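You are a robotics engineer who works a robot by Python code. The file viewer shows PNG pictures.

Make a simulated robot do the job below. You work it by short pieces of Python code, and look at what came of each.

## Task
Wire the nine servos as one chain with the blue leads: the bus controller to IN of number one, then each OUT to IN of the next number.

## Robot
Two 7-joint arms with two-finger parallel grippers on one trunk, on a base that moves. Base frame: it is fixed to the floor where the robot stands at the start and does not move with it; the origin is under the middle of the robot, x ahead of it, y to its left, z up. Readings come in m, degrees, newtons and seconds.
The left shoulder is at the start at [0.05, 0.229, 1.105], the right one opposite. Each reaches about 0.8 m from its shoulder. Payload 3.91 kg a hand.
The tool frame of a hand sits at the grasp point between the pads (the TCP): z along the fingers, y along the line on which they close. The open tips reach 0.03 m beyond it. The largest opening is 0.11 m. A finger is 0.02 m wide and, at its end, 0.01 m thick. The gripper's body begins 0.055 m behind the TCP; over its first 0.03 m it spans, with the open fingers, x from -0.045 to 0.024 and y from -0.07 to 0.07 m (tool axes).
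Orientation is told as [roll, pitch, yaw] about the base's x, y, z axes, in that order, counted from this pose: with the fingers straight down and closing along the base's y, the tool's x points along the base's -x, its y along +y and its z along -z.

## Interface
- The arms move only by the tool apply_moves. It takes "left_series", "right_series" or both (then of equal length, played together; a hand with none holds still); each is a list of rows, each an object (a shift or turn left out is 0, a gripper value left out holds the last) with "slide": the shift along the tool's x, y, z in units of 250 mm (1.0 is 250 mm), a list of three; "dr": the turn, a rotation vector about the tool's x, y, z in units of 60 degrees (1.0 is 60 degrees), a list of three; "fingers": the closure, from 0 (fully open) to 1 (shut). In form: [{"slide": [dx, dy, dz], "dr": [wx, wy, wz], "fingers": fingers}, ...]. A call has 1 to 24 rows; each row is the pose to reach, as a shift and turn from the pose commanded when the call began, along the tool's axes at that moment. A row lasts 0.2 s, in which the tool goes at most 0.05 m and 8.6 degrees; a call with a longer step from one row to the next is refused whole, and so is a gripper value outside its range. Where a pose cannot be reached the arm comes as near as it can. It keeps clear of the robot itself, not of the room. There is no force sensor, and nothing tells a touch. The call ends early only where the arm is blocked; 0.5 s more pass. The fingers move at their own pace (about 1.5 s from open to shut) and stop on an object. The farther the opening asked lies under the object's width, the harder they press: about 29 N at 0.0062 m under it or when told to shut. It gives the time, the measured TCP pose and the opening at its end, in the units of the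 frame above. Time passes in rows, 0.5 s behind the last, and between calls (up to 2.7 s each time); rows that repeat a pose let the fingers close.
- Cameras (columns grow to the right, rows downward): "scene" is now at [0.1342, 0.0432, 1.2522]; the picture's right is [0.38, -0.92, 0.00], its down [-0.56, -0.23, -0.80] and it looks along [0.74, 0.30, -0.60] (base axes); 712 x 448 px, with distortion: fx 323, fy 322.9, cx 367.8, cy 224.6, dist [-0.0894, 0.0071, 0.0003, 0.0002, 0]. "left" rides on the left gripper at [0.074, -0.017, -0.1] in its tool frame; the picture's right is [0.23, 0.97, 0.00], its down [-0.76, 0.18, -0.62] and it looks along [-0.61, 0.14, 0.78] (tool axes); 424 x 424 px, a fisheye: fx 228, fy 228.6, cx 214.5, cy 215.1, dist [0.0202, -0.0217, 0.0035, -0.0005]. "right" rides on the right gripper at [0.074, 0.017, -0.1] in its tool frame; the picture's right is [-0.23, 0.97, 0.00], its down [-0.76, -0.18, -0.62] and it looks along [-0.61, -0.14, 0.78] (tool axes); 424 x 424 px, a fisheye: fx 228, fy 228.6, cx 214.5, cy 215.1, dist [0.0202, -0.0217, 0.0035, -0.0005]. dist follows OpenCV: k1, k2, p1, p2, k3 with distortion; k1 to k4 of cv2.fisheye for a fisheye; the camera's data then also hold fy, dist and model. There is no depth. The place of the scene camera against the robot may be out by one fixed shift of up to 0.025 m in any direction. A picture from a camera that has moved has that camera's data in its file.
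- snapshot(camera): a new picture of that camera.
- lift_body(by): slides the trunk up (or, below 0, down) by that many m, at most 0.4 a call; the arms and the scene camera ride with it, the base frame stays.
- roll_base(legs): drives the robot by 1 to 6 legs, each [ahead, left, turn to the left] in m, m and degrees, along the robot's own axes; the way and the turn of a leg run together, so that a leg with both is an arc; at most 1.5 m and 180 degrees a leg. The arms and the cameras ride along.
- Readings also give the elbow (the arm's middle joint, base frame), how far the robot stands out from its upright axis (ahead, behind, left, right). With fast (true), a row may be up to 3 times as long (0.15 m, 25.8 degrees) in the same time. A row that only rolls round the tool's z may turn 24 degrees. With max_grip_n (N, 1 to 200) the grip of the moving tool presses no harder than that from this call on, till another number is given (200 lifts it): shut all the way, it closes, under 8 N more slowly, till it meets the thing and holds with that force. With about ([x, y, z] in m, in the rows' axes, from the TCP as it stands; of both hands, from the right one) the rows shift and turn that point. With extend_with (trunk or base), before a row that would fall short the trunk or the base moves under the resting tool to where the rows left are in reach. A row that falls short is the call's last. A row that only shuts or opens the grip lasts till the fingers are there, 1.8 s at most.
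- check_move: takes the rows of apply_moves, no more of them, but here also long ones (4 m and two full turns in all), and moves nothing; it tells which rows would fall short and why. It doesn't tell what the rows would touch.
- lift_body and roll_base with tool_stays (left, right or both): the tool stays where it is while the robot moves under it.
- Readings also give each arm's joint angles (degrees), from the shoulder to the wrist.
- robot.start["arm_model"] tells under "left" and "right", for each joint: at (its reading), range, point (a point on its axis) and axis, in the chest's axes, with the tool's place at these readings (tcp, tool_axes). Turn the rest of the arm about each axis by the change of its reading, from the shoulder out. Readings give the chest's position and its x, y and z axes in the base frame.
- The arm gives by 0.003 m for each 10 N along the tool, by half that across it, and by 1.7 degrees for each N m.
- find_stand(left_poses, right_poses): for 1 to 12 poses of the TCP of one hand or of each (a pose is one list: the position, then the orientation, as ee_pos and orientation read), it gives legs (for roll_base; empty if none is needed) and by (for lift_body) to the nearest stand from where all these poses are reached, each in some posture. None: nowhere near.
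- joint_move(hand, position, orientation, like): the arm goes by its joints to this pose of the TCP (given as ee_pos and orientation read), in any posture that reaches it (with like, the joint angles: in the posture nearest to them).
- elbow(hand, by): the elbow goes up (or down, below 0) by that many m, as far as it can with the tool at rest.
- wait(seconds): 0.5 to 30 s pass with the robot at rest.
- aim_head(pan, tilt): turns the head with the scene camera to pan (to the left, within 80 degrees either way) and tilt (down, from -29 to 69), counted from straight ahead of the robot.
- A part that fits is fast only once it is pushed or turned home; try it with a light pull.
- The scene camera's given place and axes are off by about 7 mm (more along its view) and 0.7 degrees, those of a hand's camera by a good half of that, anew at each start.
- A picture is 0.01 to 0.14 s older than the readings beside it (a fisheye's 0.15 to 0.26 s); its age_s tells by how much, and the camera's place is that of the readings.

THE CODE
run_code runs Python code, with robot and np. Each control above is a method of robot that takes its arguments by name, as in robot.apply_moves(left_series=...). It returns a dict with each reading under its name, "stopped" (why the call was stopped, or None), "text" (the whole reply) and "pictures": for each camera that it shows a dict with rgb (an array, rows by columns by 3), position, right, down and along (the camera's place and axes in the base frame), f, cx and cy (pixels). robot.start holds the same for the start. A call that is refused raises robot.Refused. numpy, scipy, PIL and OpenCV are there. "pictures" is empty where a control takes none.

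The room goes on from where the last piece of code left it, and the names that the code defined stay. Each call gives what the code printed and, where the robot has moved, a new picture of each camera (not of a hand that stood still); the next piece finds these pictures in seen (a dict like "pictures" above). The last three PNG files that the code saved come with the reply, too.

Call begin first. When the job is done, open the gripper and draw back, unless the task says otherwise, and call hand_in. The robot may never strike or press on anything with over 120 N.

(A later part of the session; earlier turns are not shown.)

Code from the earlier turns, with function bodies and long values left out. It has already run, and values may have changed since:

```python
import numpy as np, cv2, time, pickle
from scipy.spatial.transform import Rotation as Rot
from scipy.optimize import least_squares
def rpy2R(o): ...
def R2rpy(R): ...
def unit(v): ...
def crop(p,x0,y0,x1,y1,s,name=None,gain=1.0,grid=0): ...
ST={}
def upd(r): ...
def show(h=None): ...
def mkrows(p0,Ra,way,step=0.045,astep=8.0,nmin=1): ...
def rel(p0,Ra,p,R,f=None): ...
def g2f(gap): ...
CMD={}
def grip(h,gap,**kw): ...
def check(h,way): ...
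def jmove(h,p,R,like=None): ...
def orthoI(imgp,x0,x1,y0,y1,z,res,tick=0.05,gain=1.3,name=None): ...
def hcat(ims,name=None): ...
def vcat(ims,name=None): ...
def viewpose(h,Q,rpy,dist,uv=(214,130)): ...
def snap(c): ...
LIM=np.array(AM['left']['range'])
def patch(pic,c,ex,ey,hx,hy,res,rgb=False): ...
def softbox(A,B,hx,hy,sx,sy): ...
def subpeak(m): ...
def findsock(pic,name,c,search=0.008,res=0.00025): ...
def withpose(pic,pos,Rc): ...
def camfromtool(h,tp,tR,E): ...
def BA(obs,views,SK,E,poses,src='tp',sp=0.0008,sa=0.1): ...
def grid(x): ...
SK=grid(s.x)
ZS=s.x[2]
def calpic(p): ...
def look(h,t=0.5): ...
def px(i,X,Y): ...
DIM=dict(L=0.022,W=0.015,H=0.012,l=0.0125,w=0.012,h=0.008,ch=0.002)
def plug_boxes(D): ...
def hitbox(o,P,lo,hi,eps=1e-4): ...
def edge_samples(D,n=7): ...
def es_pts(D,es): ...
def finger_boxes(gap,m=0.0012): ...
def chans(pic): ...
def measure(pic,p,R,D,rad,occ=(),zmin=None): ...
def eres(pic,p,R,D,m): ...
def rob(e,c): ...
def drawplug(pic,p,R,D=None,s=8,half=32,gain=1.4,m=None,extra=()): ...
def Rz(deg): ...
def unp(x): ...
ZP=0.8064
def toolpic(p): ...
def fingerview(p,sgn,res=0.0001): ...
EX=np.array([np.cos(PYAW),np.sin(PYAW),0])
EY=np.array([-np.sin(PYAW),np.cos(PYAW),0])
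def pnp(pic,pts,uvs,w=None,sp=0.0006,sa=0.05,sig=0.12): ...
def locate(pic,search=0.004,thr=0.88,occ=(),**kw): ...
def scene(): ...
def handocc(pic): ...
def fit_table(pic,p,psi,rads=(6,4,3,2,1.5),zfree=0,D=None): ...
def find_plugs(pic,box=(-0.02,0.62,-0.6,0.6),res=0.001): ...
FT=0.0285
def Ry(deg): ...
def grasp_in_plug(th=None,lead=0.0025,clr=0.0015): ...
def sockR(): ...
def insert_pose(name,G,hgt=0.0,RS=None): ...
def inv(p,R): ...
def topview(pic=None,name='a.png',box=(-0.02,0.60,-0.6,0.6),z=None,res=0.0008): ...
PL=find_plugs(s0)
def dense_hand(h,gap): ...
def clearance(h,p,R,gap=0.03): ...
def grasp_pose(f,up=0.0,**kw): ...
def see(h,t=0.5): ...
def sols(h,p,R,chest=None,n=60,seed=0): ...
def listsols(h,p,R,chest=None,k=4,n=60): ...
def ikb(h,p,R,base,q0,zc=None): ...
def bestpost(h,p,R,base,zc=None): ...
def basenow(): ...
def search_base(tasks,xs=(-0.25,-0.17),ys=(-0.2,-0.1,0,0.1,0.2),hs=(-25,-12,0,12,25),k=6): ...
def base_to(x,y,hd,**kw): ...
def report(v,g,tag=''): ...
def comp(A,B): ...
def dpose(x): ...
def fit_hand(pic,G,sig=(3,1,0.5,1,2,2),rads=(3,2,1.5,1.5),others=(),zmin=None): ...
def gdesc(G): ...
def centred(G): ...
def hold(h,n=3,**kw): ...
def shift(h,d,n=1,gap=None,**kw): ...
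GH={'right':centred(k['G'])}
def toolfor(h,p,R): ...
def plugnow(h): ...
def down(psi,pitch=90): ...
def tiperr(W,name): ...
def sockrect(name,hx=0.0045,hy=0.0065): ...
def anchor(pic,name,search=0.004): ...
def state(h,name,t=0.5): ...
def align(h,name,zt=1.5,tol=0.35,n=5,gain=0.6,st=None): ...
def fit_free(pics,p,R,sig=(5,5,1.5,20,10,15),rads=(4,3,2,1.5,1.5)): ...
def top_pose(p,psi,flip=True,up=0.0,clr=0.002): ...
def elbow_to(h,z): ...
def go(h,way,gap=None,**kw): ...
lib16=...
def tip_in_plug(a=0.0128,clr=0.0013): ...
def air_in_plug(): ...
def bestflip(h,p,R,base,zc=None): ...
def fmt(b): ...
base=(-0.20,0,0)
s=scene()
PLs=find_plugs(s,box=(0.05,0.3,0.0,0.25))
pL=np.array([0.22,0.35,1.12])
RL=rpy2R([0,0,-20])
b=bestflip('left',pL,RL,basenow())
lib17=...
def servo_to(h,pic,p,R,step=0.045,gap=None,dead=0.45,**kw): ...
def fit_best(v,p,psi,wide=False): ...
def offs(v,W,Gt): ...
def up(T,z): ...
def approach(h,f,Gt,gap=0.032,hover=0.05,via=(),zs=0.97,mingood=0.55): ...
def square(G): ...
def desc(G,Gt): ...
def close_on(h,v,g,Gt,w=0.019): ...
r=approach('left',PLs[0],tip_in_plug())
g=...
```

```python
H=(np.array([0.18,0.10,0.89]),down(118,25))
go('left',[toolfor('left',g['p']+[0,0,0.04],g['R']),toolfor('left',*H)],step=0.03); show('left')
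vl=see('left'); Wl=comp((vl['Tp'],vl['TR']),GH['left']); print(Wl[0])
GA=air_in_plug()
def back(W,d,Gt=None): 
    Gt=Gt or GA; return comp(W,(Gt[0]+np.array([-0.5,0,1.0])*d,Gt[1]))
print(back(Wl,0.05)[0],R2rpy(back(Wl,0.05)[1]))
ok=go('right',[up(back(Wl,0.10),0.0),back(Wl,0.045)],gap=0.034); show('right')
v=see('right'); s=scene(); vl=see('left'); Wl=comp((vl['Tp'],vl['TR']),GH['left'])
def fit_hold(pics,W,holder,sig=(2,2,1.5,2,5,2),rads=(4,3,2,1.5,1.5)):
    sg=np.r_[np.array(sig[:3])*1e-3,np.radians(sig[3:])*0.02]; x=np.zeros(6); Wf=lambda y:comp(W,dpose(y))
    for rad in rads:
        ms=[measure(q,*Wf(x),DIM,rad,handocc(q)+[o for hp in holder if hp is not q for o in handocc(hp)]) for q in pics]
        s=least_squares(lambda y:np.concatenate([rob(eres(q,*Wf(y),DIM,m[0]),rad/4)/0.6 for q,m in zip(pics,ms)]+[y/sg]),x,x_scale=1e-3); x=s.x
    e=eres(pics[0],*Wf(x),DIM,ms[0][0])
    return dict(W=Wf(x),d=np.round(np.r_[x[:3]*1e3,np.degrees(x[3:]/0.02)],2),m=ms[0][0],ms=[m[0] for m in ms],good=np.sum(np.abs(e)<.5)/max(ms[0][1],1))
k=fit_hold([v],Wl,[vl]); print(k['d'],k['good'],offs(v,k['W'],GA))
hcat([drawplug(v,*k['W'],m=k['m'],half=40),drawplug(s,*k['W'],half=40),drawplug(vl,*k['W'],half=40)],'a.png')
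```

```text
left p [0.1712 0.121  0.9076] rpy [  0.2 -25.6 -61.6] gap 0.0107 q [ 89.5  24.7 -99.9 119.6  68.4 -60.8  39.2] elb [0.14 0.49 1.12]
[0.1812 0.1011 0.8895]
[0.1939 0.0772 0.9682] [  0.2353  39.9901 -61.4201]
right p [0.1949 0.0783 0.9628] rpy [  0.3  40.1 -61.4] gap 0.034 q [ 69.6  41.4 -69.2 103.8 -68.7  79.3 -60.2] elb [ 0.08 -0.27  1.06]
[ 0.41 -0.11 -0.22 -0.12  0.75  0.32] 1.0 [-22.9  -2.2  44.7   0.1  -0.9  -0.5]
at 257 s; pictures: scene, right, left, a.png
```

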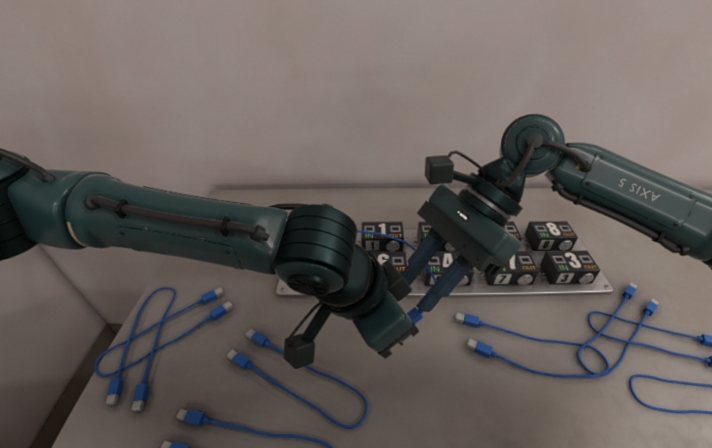

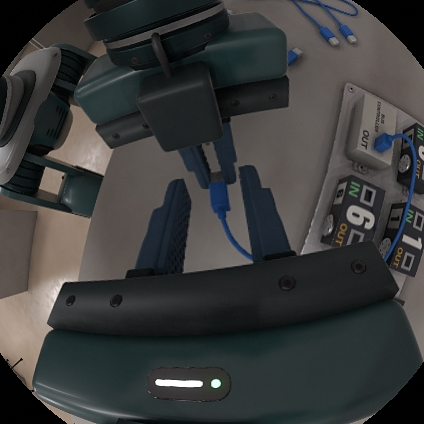

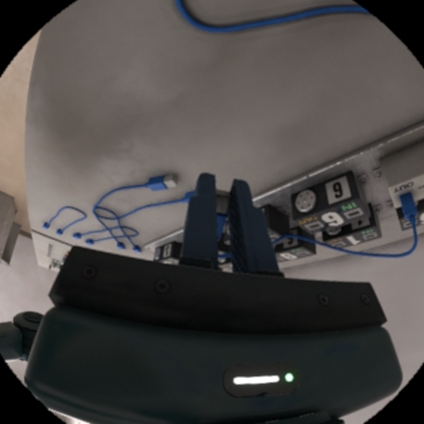

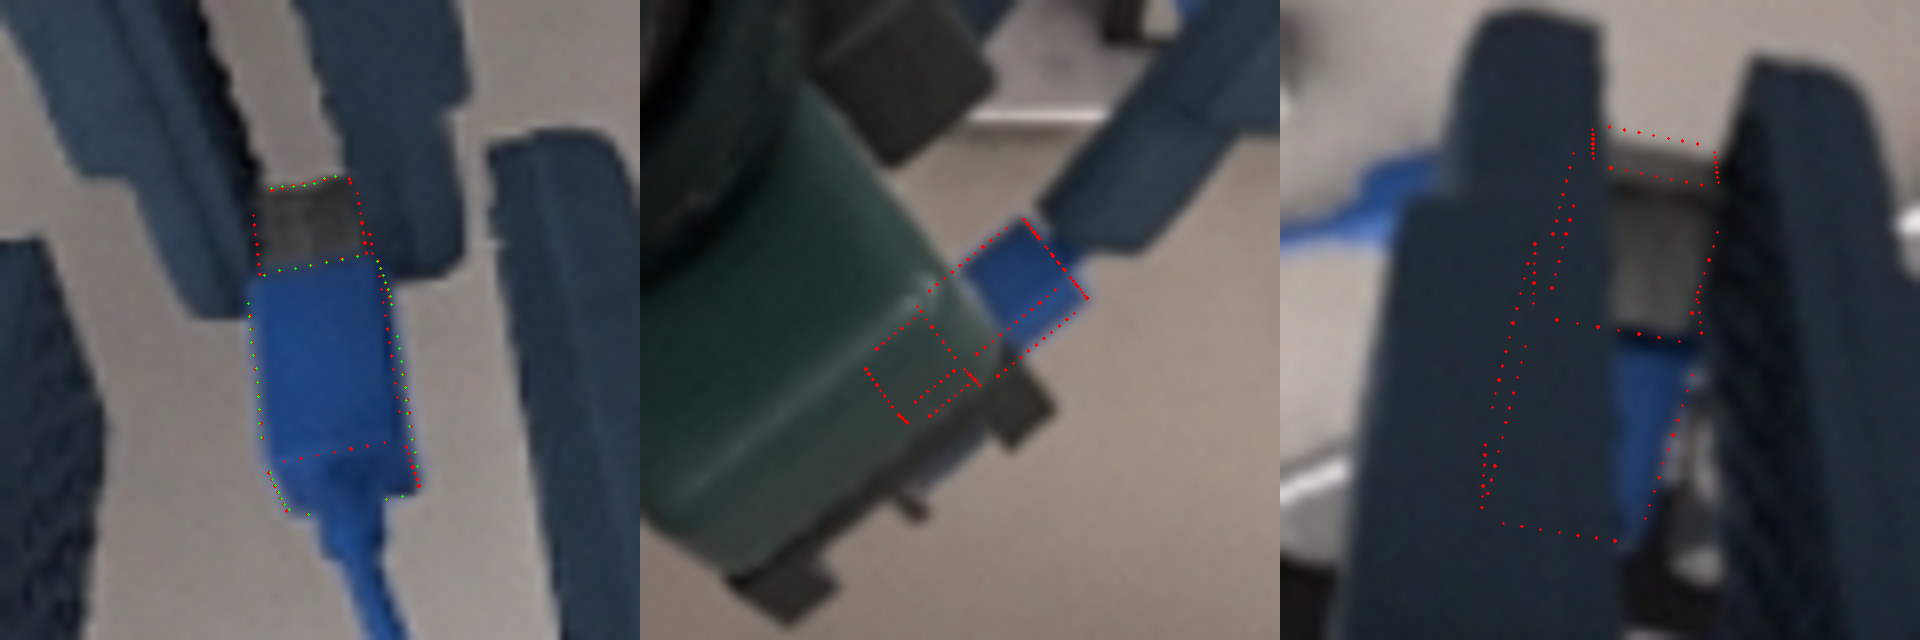

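```python
for d in (0.018,0.0):
    t=check('right',[back(k['W'],d)]); print(t)
    if 'every' not in t: break
    servo_to('right',v,*back(k['W'],d),step=0.01)
    v=see('right'); vl=see('left'); Wl=comp((vl['Tp'],vl['TR']),GH['left'])
    k=fit_hold([v],Wl,[vl]); print(k['d'],k['good'],offs(v,k['W'],GA))
s=scene()
hcat([drawplug(v,*k['W'],m=k['m'],half=40),crop(s,330,180,490,360,3.5,gain=1.5)],'a.png')
```

```text
every row is in reach
[ 0.56  0.25 -0.45  0.52 -0.02  0.78] 1.0 [-10.    0.9  18.9  -0.7   1.   -0.4]
every row is in reach
[ 0.99  0.68 -0.97  1.71 -0.33  1.2 ] 0.9130434782608695 [-0.3  1.   0.1 -1.3  0.3 -0.5]
at 261 s; pictures: scene, right, a.png
```

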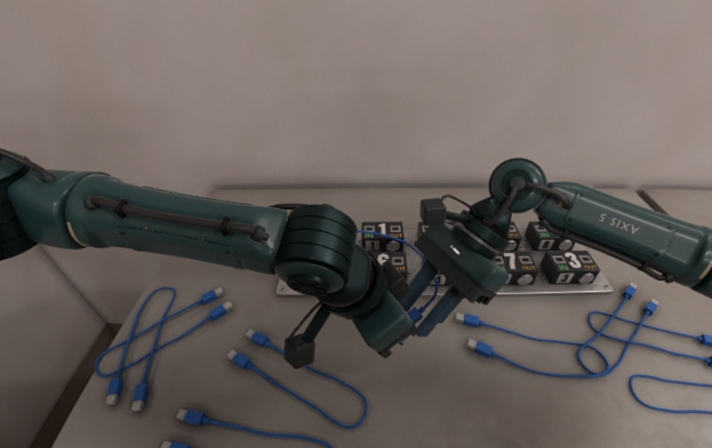

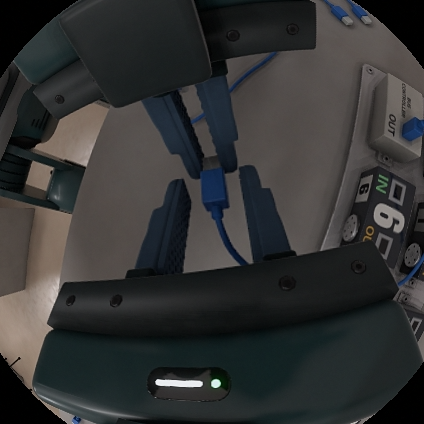

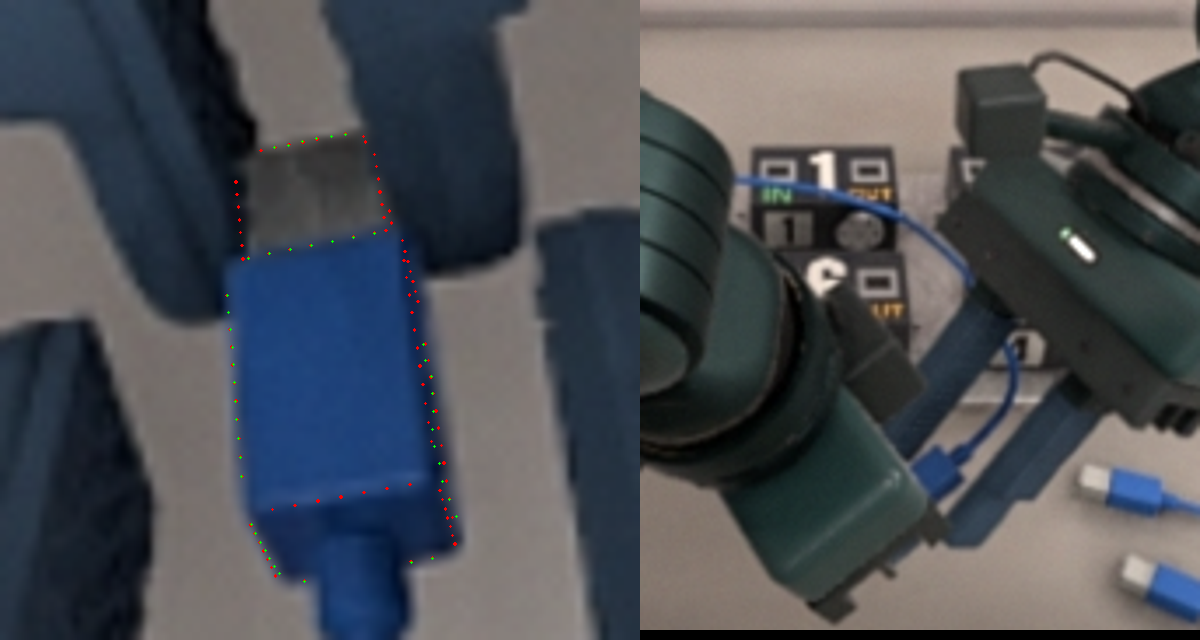

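```python
o=offs(v,k['W'],GA); shift('right',-k['W'][1]@(o[:3]*1e-3)*0.8,2)
v=see('right'); vl=see('left'); Wl=comp((vl['Tp'],vl['TR']),GH['left']); k=fit_hold([v],Wl,[vl]); print(k['d'],k['good'],offs(v,k['W'],GA))
Gp=square(comp(inv(v['Tp'],v['TR']),k['W'])); print('prior',desc(Gp,GA))
grip('right',0.019); grip('right',0); print(ST['right']['gap'])
grip('left',0.032); Wp=k['W']
shift('left',Wp[1]@[0.02,0,0.012],3)
v=see('right'); vl=see('left')
k=fit_hand(v,Gp,sig=(1.5,.5,1,.7,2,1)); print(desc(k['G'],GA),k['good'])
k2=fit_hand(v,Gp,sig=(1.5,.5,1,.7,2,1),others=[vl]); print(desc(k2['G'],GA),k2['good'])
hcat([drawplug(v,*k['W'],m=k['m'],half=40),drawplug(vl,*k['W'],m=k2['ms'][1],half=40)],'a.png')
GH['right']=k['G']
shift('left',Wp[1]@[0.05,0,0.06],3)
go('left',[([0.2,0.40,1.05],[0,0,-30])]); show()
```

```text
[ 1.03  0.81 -0.93  2.1   0.13  1.58] 0.8478260869565217 [ 0.3  0.5  0.4 -1.7 -0.1 -0.9]
prior [-0.3   0.   -0.39  0.    0.05  0.  ]
0.0139
[-0.24  0.24 -0.33 -0.05  0.19  0.01] 0.5882352941176471
[-1.32 -0.27  1.12 -0.12 -0.38 -0.38] 0.6326530612244898
left p [0.1962 0.397  1.0481] rpy [ -0.1   0.5 -29.6] gap 0.0316 q [111.   58.9 -95.6 114.4 105.2 -97.   26.2] elb [0.01 0.63 1.2 ]
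right p [0.1927 0.0786 0.9118] rpy [ -0.6  39.9 -61.6] gap 0.0139 q [ 64.8  40.9 -71.7 102.1 -72.5  76.5 -64.1] elb [ 0.08 -0.27  1.04]
at 270 s; pictures: scene, right, left, a.png
```

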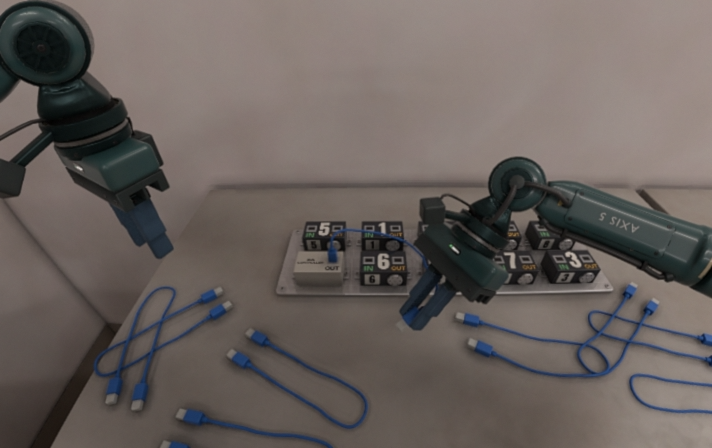

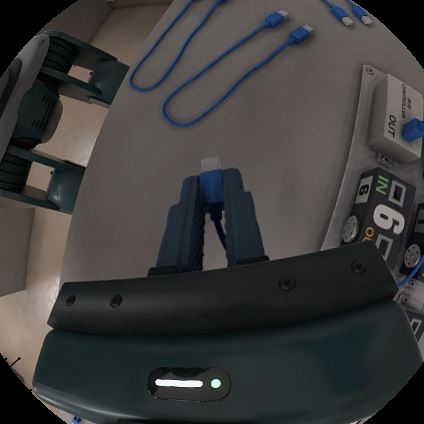

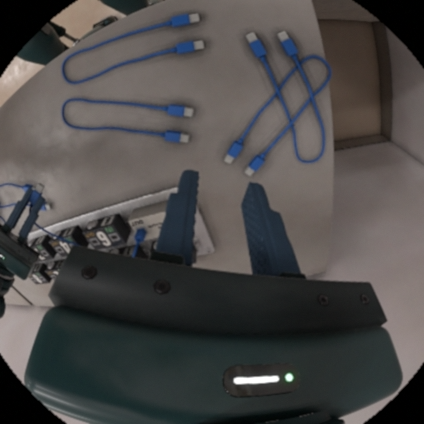

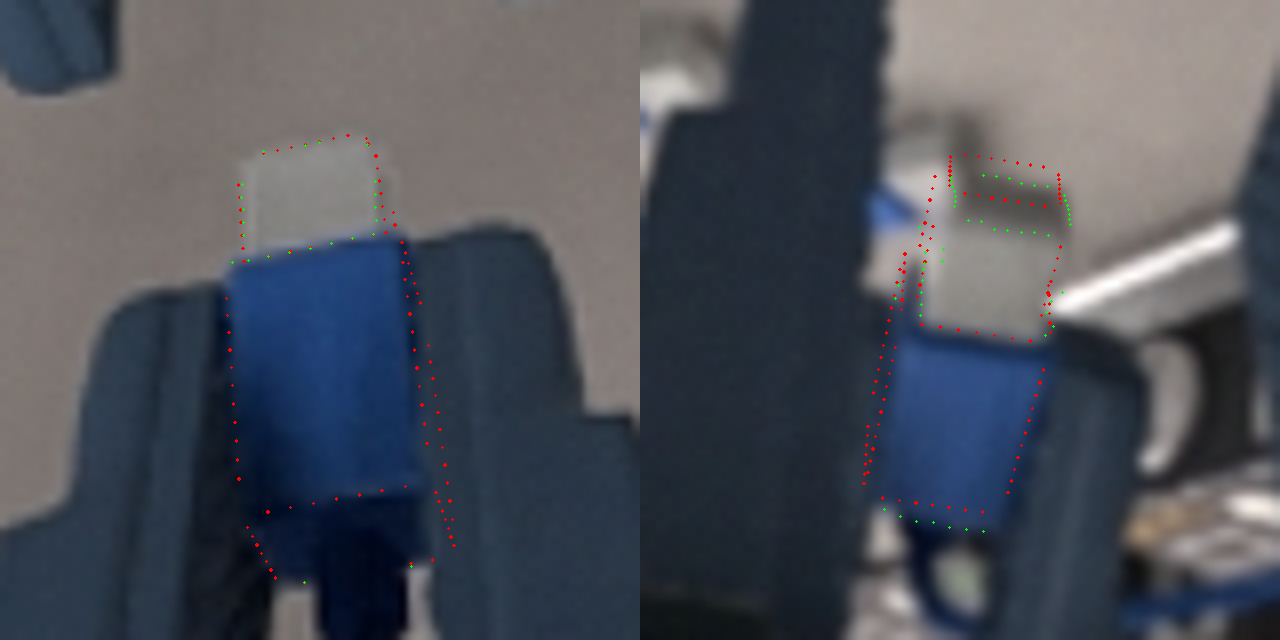

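```python
v=see('right'); s=scene(); print(v['loc'],s['loc'])
k3=fit_hand(v,Gp,sig=(1.5,.5,1.5,.7,2,1),others=[s]); print(desc(k3['G'],GA),k3['good'])
I1=drawplug(s,*k3['W'],m=k3['ms'][1],half=20,s=14)
def setb(v,G,Gt,b):
    d=desc(G,Gt); G2=comp(G,(np.array([0,0,(b-d[2])*1e-3]),np.eye(3))); k=fit_hand(v,G2,sig=(2,.4,0.02,.5,1,.7)); print('set',desc(k['G'],Gt),k['good']); return k['G']
GH['right']=setb(v,k['G'],GA,0.4)
go('right',[toolfor('right',[0.22,0.10,0.95],down(150,70)),toolfor('right',[0.33,0.12,0.97],down(179))],step=0.03)
s1=scene()
go('right',[toolfor('right',SK['1i']+[0.015,0,0.10],sockR())],step=0.03); show('right')
vl=look('left')
hcat([I1,crop(s1,280,130,480,330,3,gain=1.5),crop(vl,0,130,200,330,3,gain=1.5)],'a.png')
```

```text
6 29
[-1.49 -0.26  1.23  0.03  0.2  -0.09] 0.7346938775510204
set [-0.77 -0.07  0.4  -0.04  0.19 -0.11] 0.78
right p [0.432  0.149  0.9791] rpy [  0.4 -24.7  -1.3] gap 0.014 q [  91.     3.4  -88.8   57.  -110.1   77.3 -123.1] elb [ 0.16 -0.08  1.14]
at 276 s; pictures: scene, right, a.png
```

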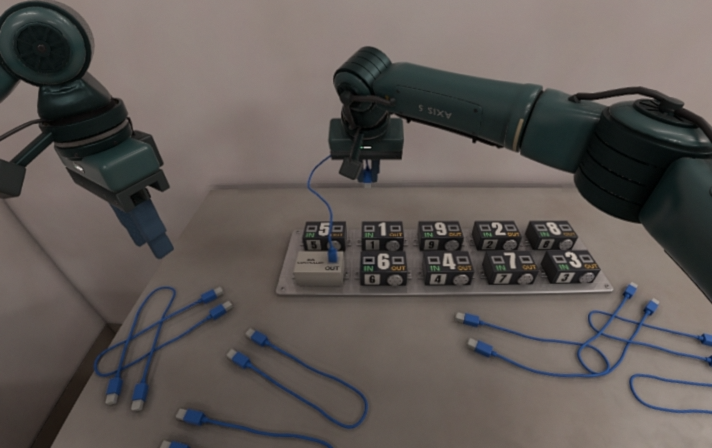

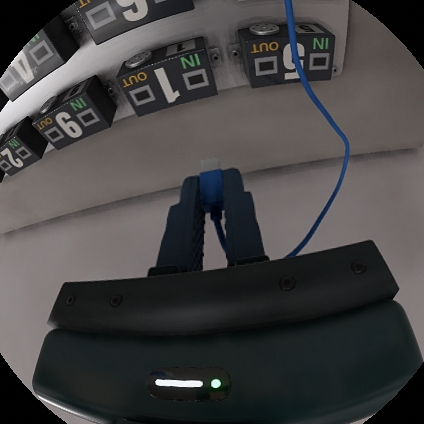

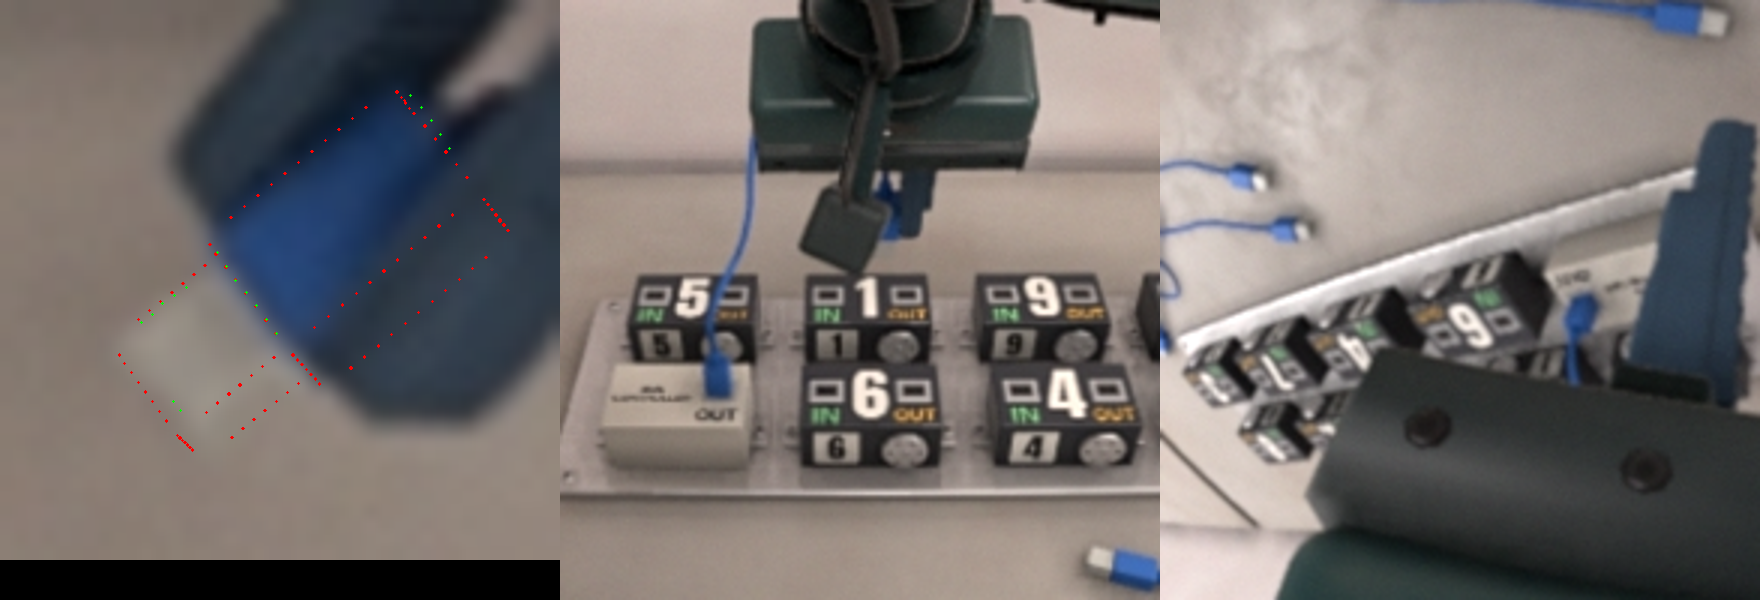

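```python
lib18=r'''
def state(h,name,t=0.5,refit=False):
    v=see(h,t); W=comp((v['Tp'],v['TR']),GH[h]); e,a=tiperr(W,name); x=''
    if refit:
        k=fit_hand(v,GH[h],sig=(2,.3,0.02,.3,.3,.3),rads=(4,2,1.5),zmin=ZS+0.0012); x=f" slip {k['d'][0]:.2f} good {k['good']:.2f}"; v['slip']=k['d'][0]
    print('  loc',v['loc'],'tip',e,a,'gap',ST[h]['gap'],x); return v,W,e
def pv(v,W,name,s=4,half=42): return drawplug(v,*W,half=half,s=s,extra=[sockrect(name)],gain=1.9)
def hover(h,name,off=(0,0)):
    tgt=lambda z:toolfor(h,SK[name]+EX*off[0]*1e-3+EY*off[1]*1e-3+[0,0,DIM['l']+z],sockR())
    t=check(h,[tgt(0.012),tgt(-0.022)])
    if 'every' not in t: print(t); return None
    v=see(h); servo_to(h,v,*tgt(0.012),step=0.015)
    st=state(h,name,refit=True); servo_to(h,st[0],*tgt(0.003),step=0.005)
    v,W,e=state(h,name,refit=True)
    for i in range(4):
        d=e-[off[0],off[1],2.0]
        if np.abs(d[:2]).max()<0.62 and d[2]<1.5: break
        shift(h,-(EX*d[0]+EY*d[1]+np.array([0,0,d[2]]))*1e-3*0.85,2); v,W,e=state(h,name)
    return v,W,e
def push(h,name,st,maxlag=9.0):
    v,W,e=st; zc=e[2]; ims=[pv(v,W,name)]; ok=False
    d=zc+4.5; shift(h,[0,0,-d*1e-3],3); zc-=d
    v,W,e=state(h,name,refit=True); ims.append(pv(v,W,name))
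    if e[2]-v['slip']>-2.0:
        print('NOT ENTERING'); shift(h,[0,0,d*1e-3],2); hcat(ims,'a.png'); return False
    while True:
        lag=e[2]-zc; dep=e[2]-v['slip']
        if dep<-12.4 and lag>3: ok=True; break
        if lag>maxlag or v['slip']<-2: break
        d=5.0 if lag<3 else 2.5
        shift(h,[0,0,-d*1e-3],3); zc-=d; v,W,e=state(h,name,refit=True)
    ims.append(pv(v,W,name)); lag=e[2]-zc; print('lag',round(lag,1),'home',ok)
    if ok:
        e0=e[2]; shift(h,[0,0,(lag+2.0)*1e-3],4); v,W,e=state(h,name,refit=True); ims.append(pv(v,W,name))
        ok=e[2]-v['slip']<-12.3; print('after a light pull',ok); shift(h,[0,0,-0.002],2)
    else: shift(h,[0,0,lag*1e-3],3)
    hcat(ims,'a.png'); return ok
'''
open('lib18.py','w').write(lib18); exec(lib18)
GH['right']=setb(v,GH['right'],GA,0.9)
go('right',[toolfor('right',SK['1i']+[0.003,0,0.045],sockR())],step=0.02)
st=hover('right','1i'); pv(*st[:2],'1i',s=8).save('a.png')
```

```text
set [-1.18 -0.2   0.91 -0.03  0.25 -0.18] 0.7551020408163265
  loc 17 tip [-0.63 -0.07 11.84] [ 0.05  0.15 -0.05] gap 0.014  slip -0.10 good 0.65
  loc 16 tip [0.26 0.07 3.07] [ 0.05  0.14 -0.02] gap 0.014  slip 0.03 good 0.60
at 280 s; pictures: scene, right, a.png
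```

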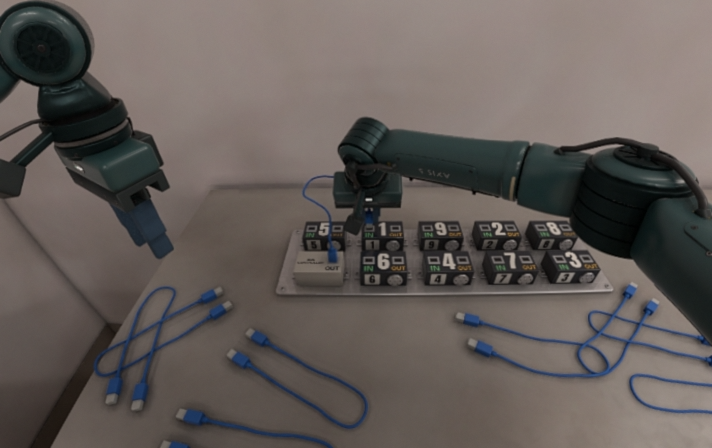

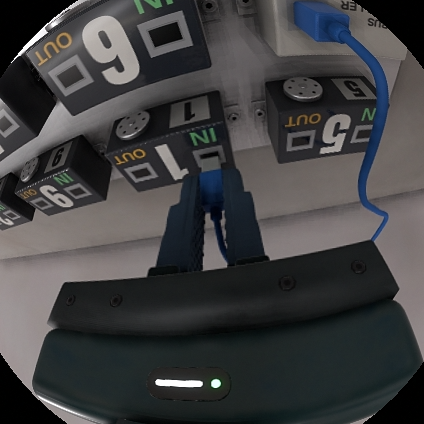

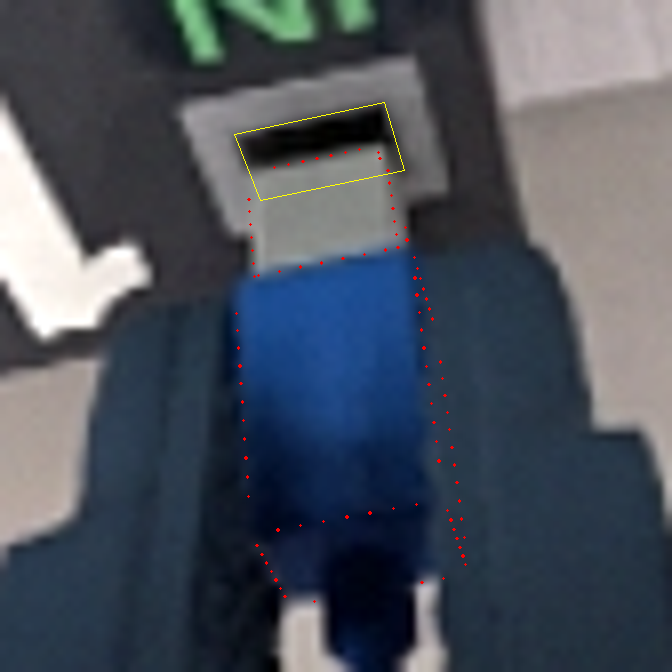

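```python
ok=push('right','1i',st); print(ok)
```

```text
loc 17 tip [ 0.02  0.05 -3.1 ] [ 0.09 -0.15 -0.08] gap 0.014  slip -0.06 good 0.58
  loc 17 tip [ 0.06 -0.22 -6.74] [ 0.19 -0.12  0.01] gap 0.014  slip -0.02 good 0.56
  loc 16 tip [ 0.05 -0.04 -8.13] [ 0.24 -0.48 -0.02] gap 0.014  slip -0.04 good 0.63
  loc 16 tip [  0.06   0.16 -11.57] [ 0.06 -0.27 -0.05] gap 0.014  slip -0.01 good 0.58
  loc 16 tip [  0.07   0.14 -12.94] [ 0.02 -0.37 -0.07] gap 0.014  slip 0.14 good 0.50
lag 6.6 home True
  loc 17 tip [ -0.02   0.13 -12.92] [ 0.2  -0.08  0.03] gap 0.014  slip 0.12 good 0.50
after a light pull True
True
at 289 s; pictures: scene, right, a.png
```

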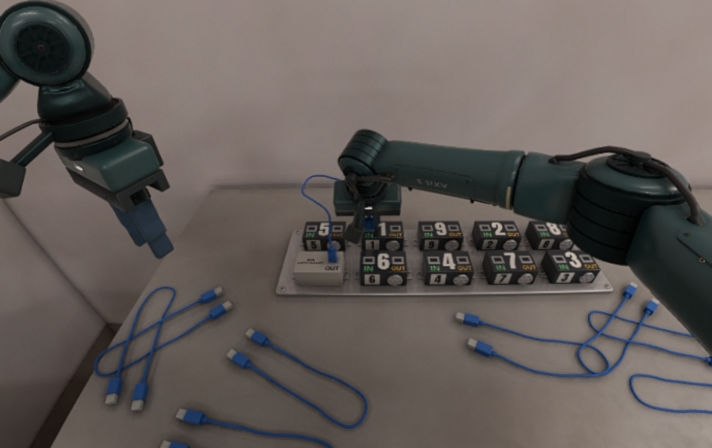

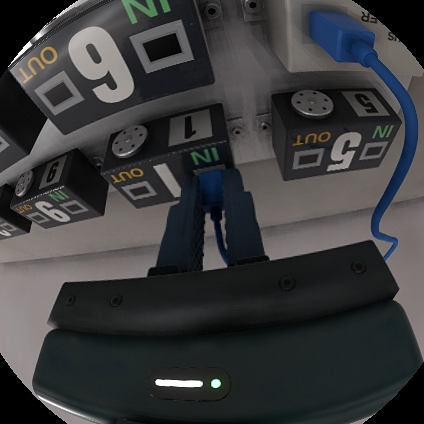

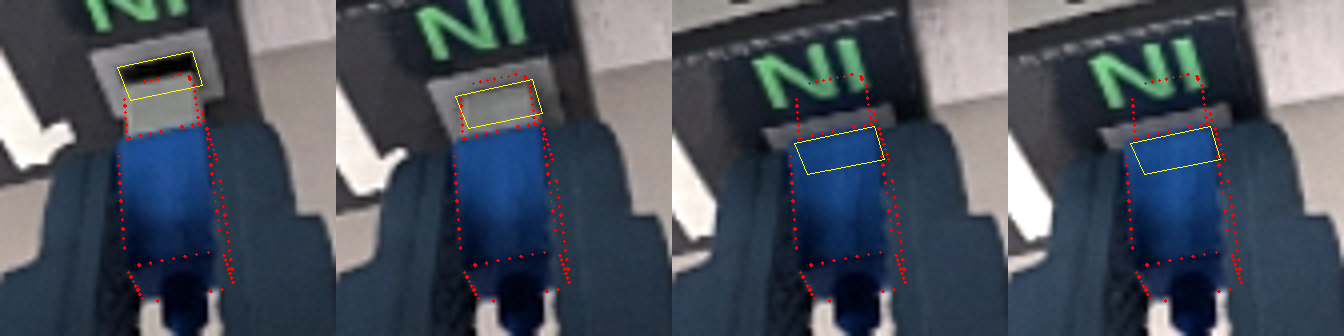

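```python
shift('right',[0,0,-0.008],3); state('right','1i',refit=True)
shift('right',[0,0,0.011],4); state('right','1i',refit=True)
shift('right',[0,0,-0.003],2)
def release(h,gap=0.030):
    grip(h,gap)
    shift(h,-EX*0.022+[0,0,0.012],3)
    v=see(h); return v
v=release('right'); I1=crop(v,130,110,300,280,3,gain=1.8)
shift('right',-EX*0.04+[0,0,0.04],3); s1=scene()
shift('right',-EX*0.10+[0,-0.03,0.04],4)
go('right',[([0.20,-0.18,1.05],[0,0,-30])])
s=scene(); vl=look('left'); vr=see('right')
hcat([I1,crop(s1,270,130,440,300,3,gain=1.5),crop(s,270,130,440,300,3,gain=1.5)],'a.png')
```

```text
loc 16 tip [  0.09   0.08 -12.97] [-0.17 -0.64  0.08] gap 0.014  slip 0.06 good 0.45
  loc 16 tip [ -0.     0.04 -12.93] [-0.07 -0.2   0.13] gap 0.014  slip 0.18 good 0.45
at 300 s; pictures: scene, right, a.png
```

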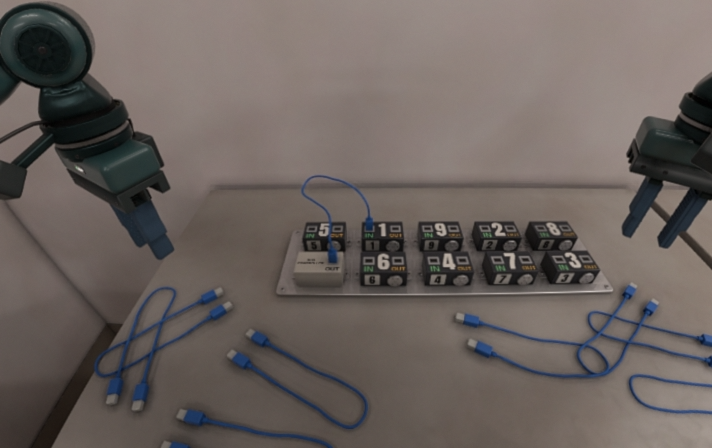

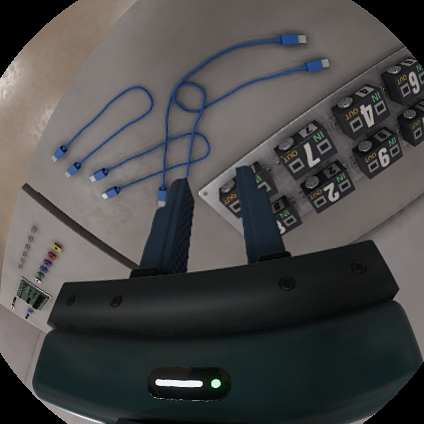

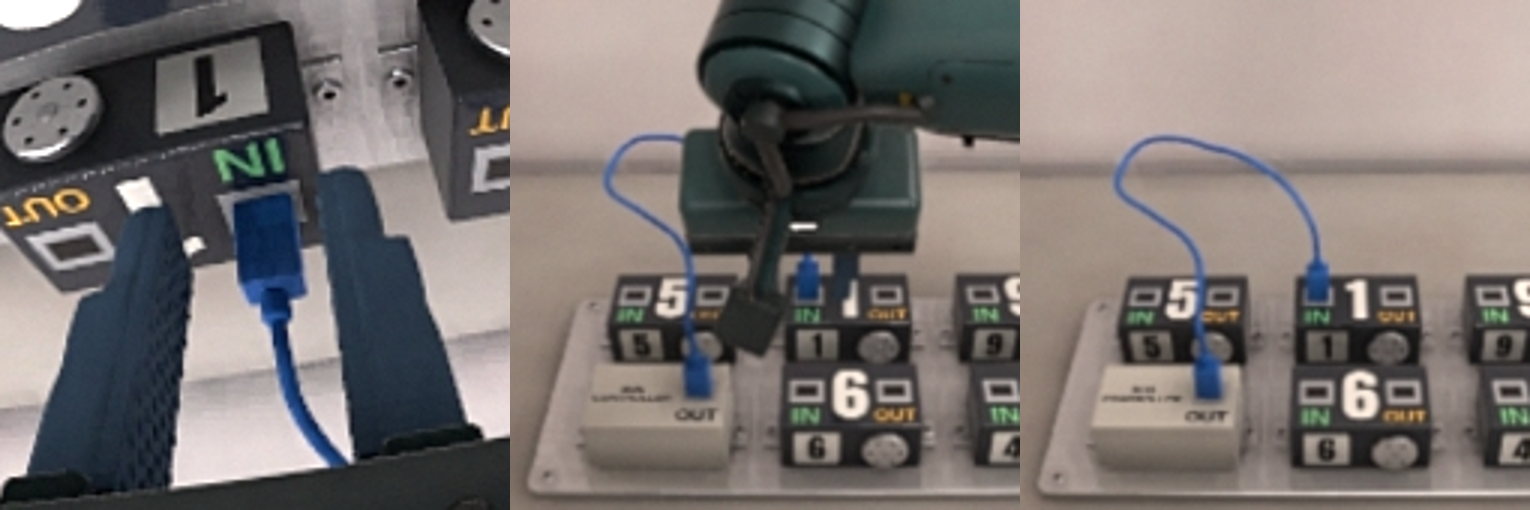

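```python
XV=[]
for Q,o,dist,uv in [((0.16,-0.19),(0,0,-20),0.13,(214,85)),((0.20,-0.27),(0,0,-20),0.14,(214,90)),((0.20,-0.27),(0,25,-80),0.14,(214,110)),((0.16,-0.19),(0,25,-80),0.13,(214,110))]:
    p,R=viewpose('right',[Q[0],Q[1],0.803],o,dist,uv)
    c=clearance('right',p,R,0.11).min()
    if c<0.022: p[2]+=0.022-c
    if go('right',[(p+[0,0,0.05],R),(p,R)],gap=0.11): XV.append(see('right')); print(p)
    shift('right',[0,0,0.05])
hcat([orthoI(v,0.10,0.22,-0.25,-0.13,0.804,0.00015,tick=0.02,gain=1.5) for v in (XV[0],XV[3])],'a.png')
hcat([orthoI(v,0.14,0.28,-0.35,-0.21,0.804,0.000175,tick=0.02,gain=1.5) for v in (XV[1],XV[2])],'b.png')
```

```text
[ 0.2123 -0.2234  0.8509]
[ 0.2489 -0.3011  0.8569]
[ 0.2001 -0.3271  0.8524]
[ 0.1592 -0.245   0.8525]
at 314 s; pictures: scene, right, a.png, b.png
```

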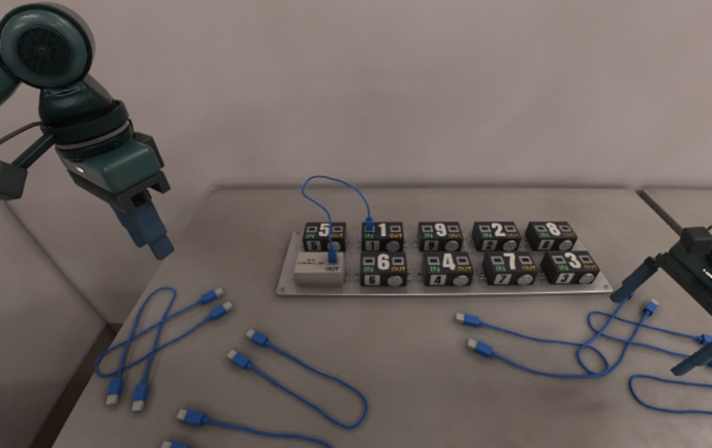

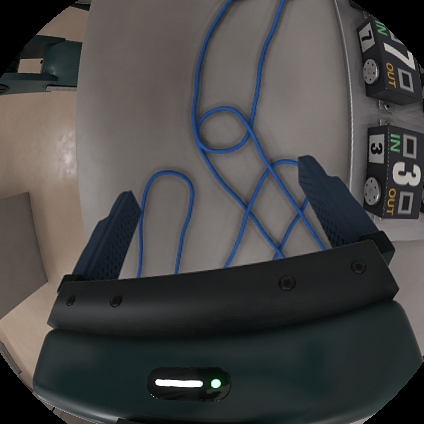

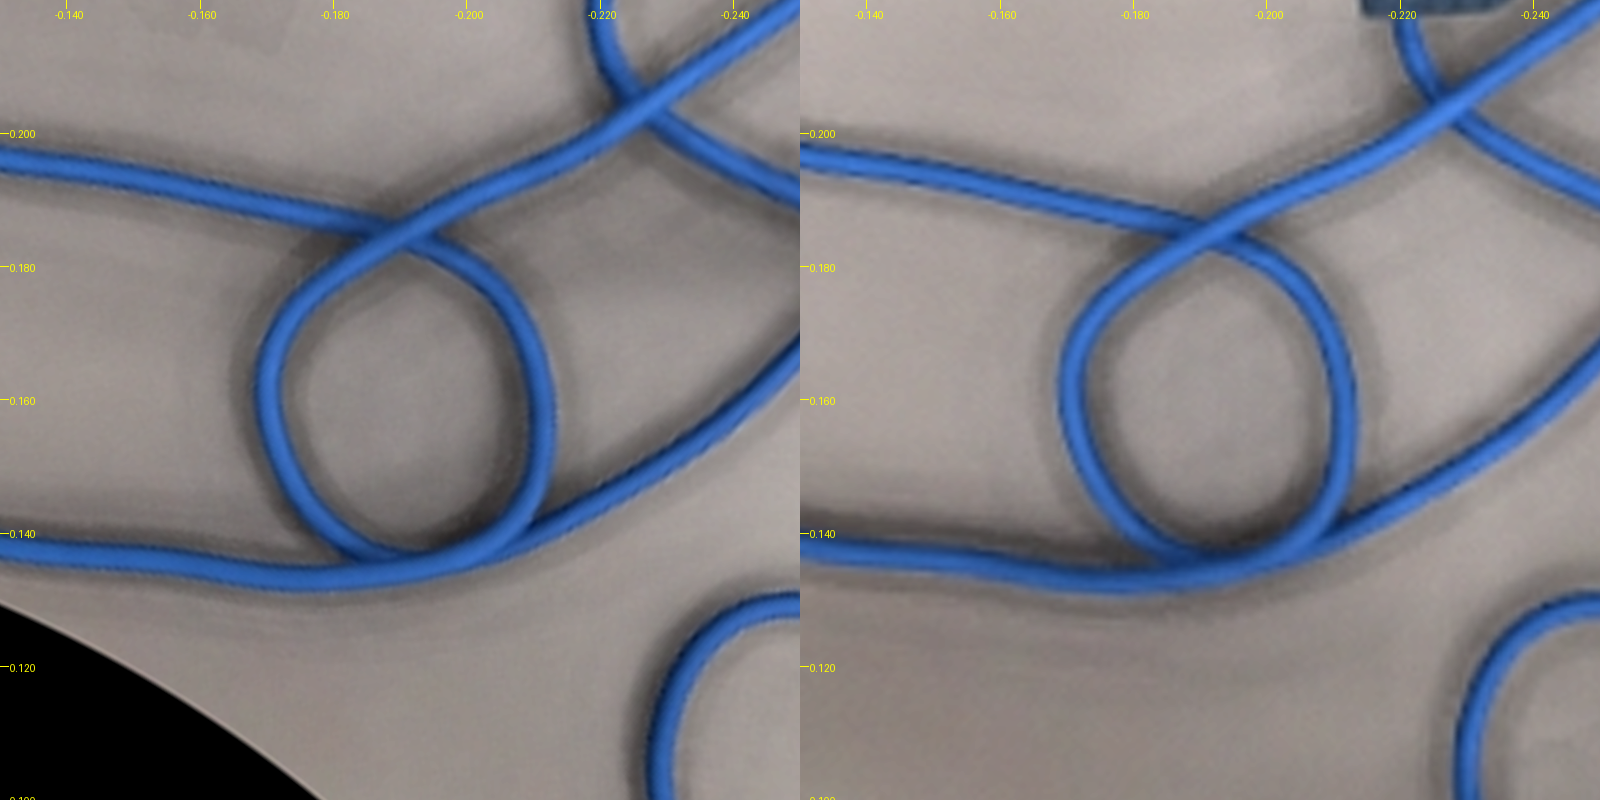

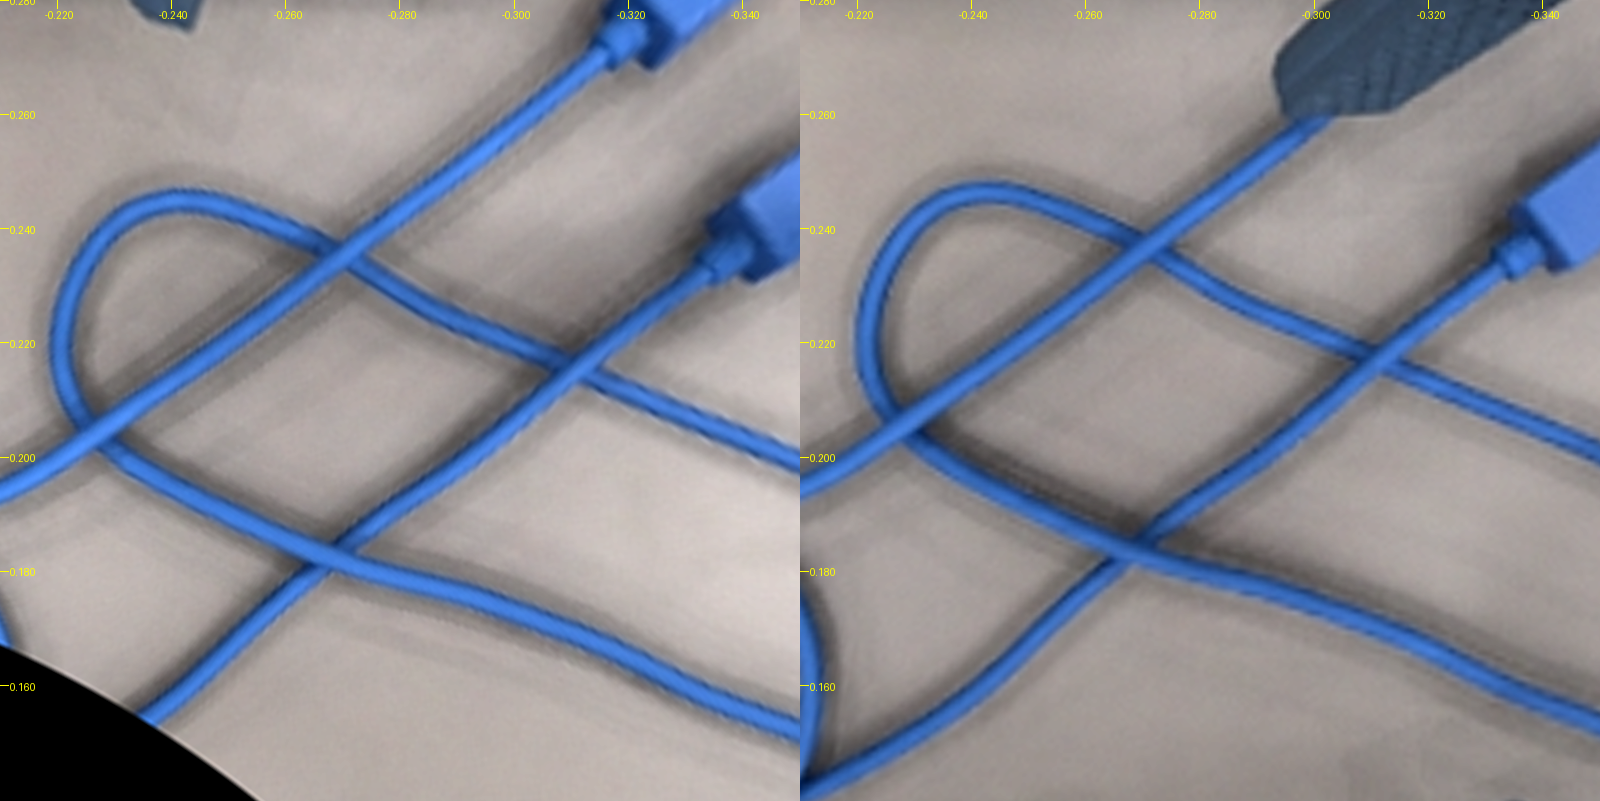

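```python
GT=grasp_in_plug()
go('right',[([0.20,-0.18,1.0],[0,20,-80])],gap=0.032)
base_to(-0.21,0.08,0)
f=PL[4]; T=comp((f['p'],f['R']),GT); print(clearance('right',*T),fmt(bestpost('right',*T,basenow())))
r=approach('right',f,GT,zs=0.95); show('right')
if r:
    v,g=r; I1=drawplug(v,g['p'],g['R'],half=40)
    v,k=close_on('right',v,g,GT); hcat([I1,drawplug(v,*k['W'],half=40,m=k['m'])],'a.png')
```

```text
base [-0.2115  0.0809  0.0058] 1.1383
[0.0015 0.0129 0.1222] (29, [40, 55, -67, 104, -72, 29, -58])
hover 31 [ 0.2402 -0.0057  0.8064] 69.2 0.83
 at 0.014 24 [ 0.2403 -0.0056  0.8064] 69.8 0.93 [-1.2  0.4 14.8 -0.2 -0.3 -0.3]
 at 0.0 19 [ 0.2402 -0.0057  0.8064] 69.7 0.86 [-0.4  0.2  0.9  0.2 -0.2 -0.2]
right p [ 0.2271 -0.0371  0.8258] rpy [  -0.5   60.1 -110.9] gap 0.0316 q [ 45.9  57.3 -76.2 105.9 -70.   22.6 -57. ] elb [-0.03 -0.4   1.01]
closed gap 0.0137 in hand [ 0.43 -0.15 -0.92 -0.01 -0.01 -0.19] 0.96
at 324 s; pictures: scene, right, left, a.png
```

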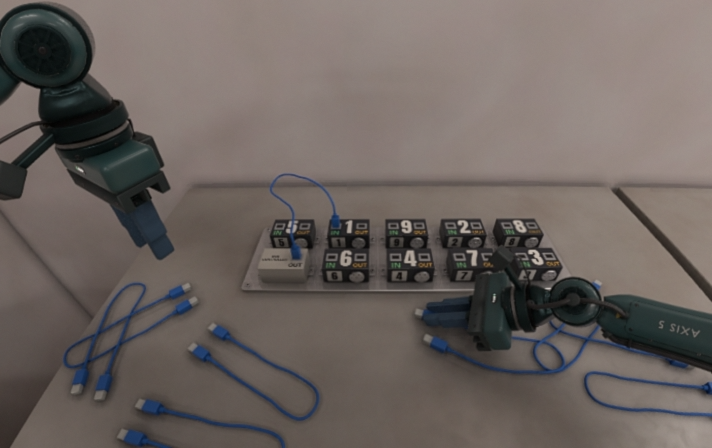

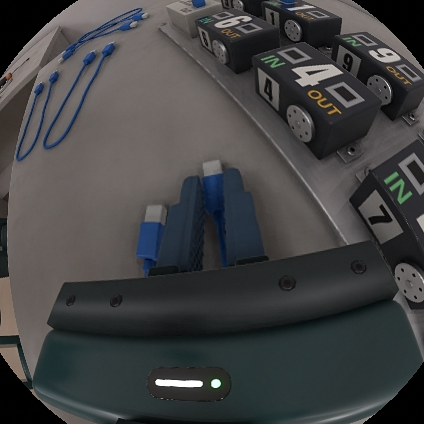

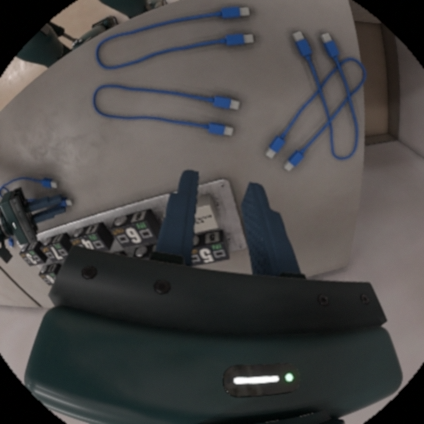

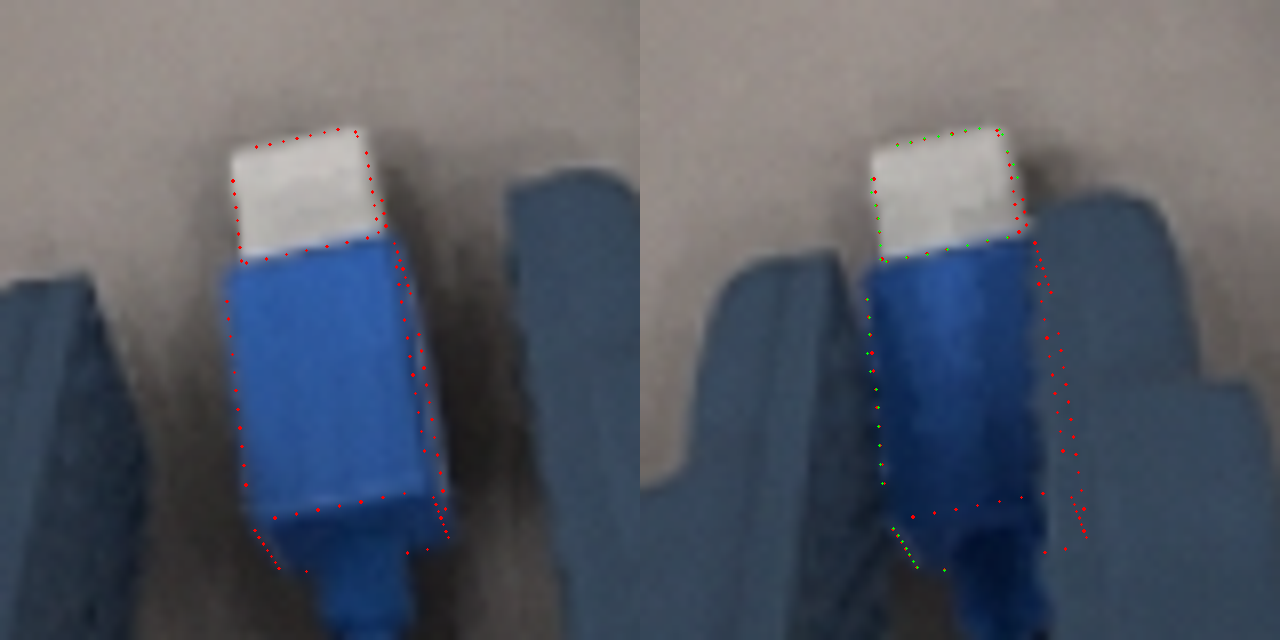

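```python
ims=[]
for p,psi in (([0.225,-0.03,0.87],75),([0.20,-0.08,0.94],80),([0.19,-0.12,1.0],85),([0.185,-0.125,1.06],85)):
    ok=go('right',[toolfor('right',p,down(psi,0))],step=0.02); show('right')
    s=scene(); ims.append(crop(s,400,150,712,448,1.6,gain=1.4))
    if not ok: break
vcat([hcat(ims[:2]),hcat(ims[2:])],'a.png')
```

```text
right p [ 0.2176 -0.0608  0.8906] rpy [  -0.3   60.3 -105.2] gap 0.0137 q [ 49.1  64.4 -70.2 111.6 -62.3  33.4 -60. ] elb [-0.04 -0.42  1.04]
right p [ 0.1944 -0.1134  0.9585] rpy [  0.   59.8 -99.8] gap 0.0137 q [ 51.3  75.3 -62.3 115.3 -50.2  46.8 -65.9] elb [-0.08 -0.44  1.09]
right p [ 0.1857 -0.1504  1.0189] rpy [  0.6  60.2 -94.2] gap 0.0137 q [ 55.2  80.  -56.3 112.2 -41.5  60.7 -69.4] elb [-0.1  -0.45  1.11]
right p [ 0.1831 -0.1583  1.0799] rpy [ -0.5  60.  -95.2] gap 0.0137 q [ 61.4  80.2 -51.4 111.6 -40.   67.6 -60.7] elb [-0.1  -0.45  1.12]
at 330 s; pictures: scene, right, a.png
```

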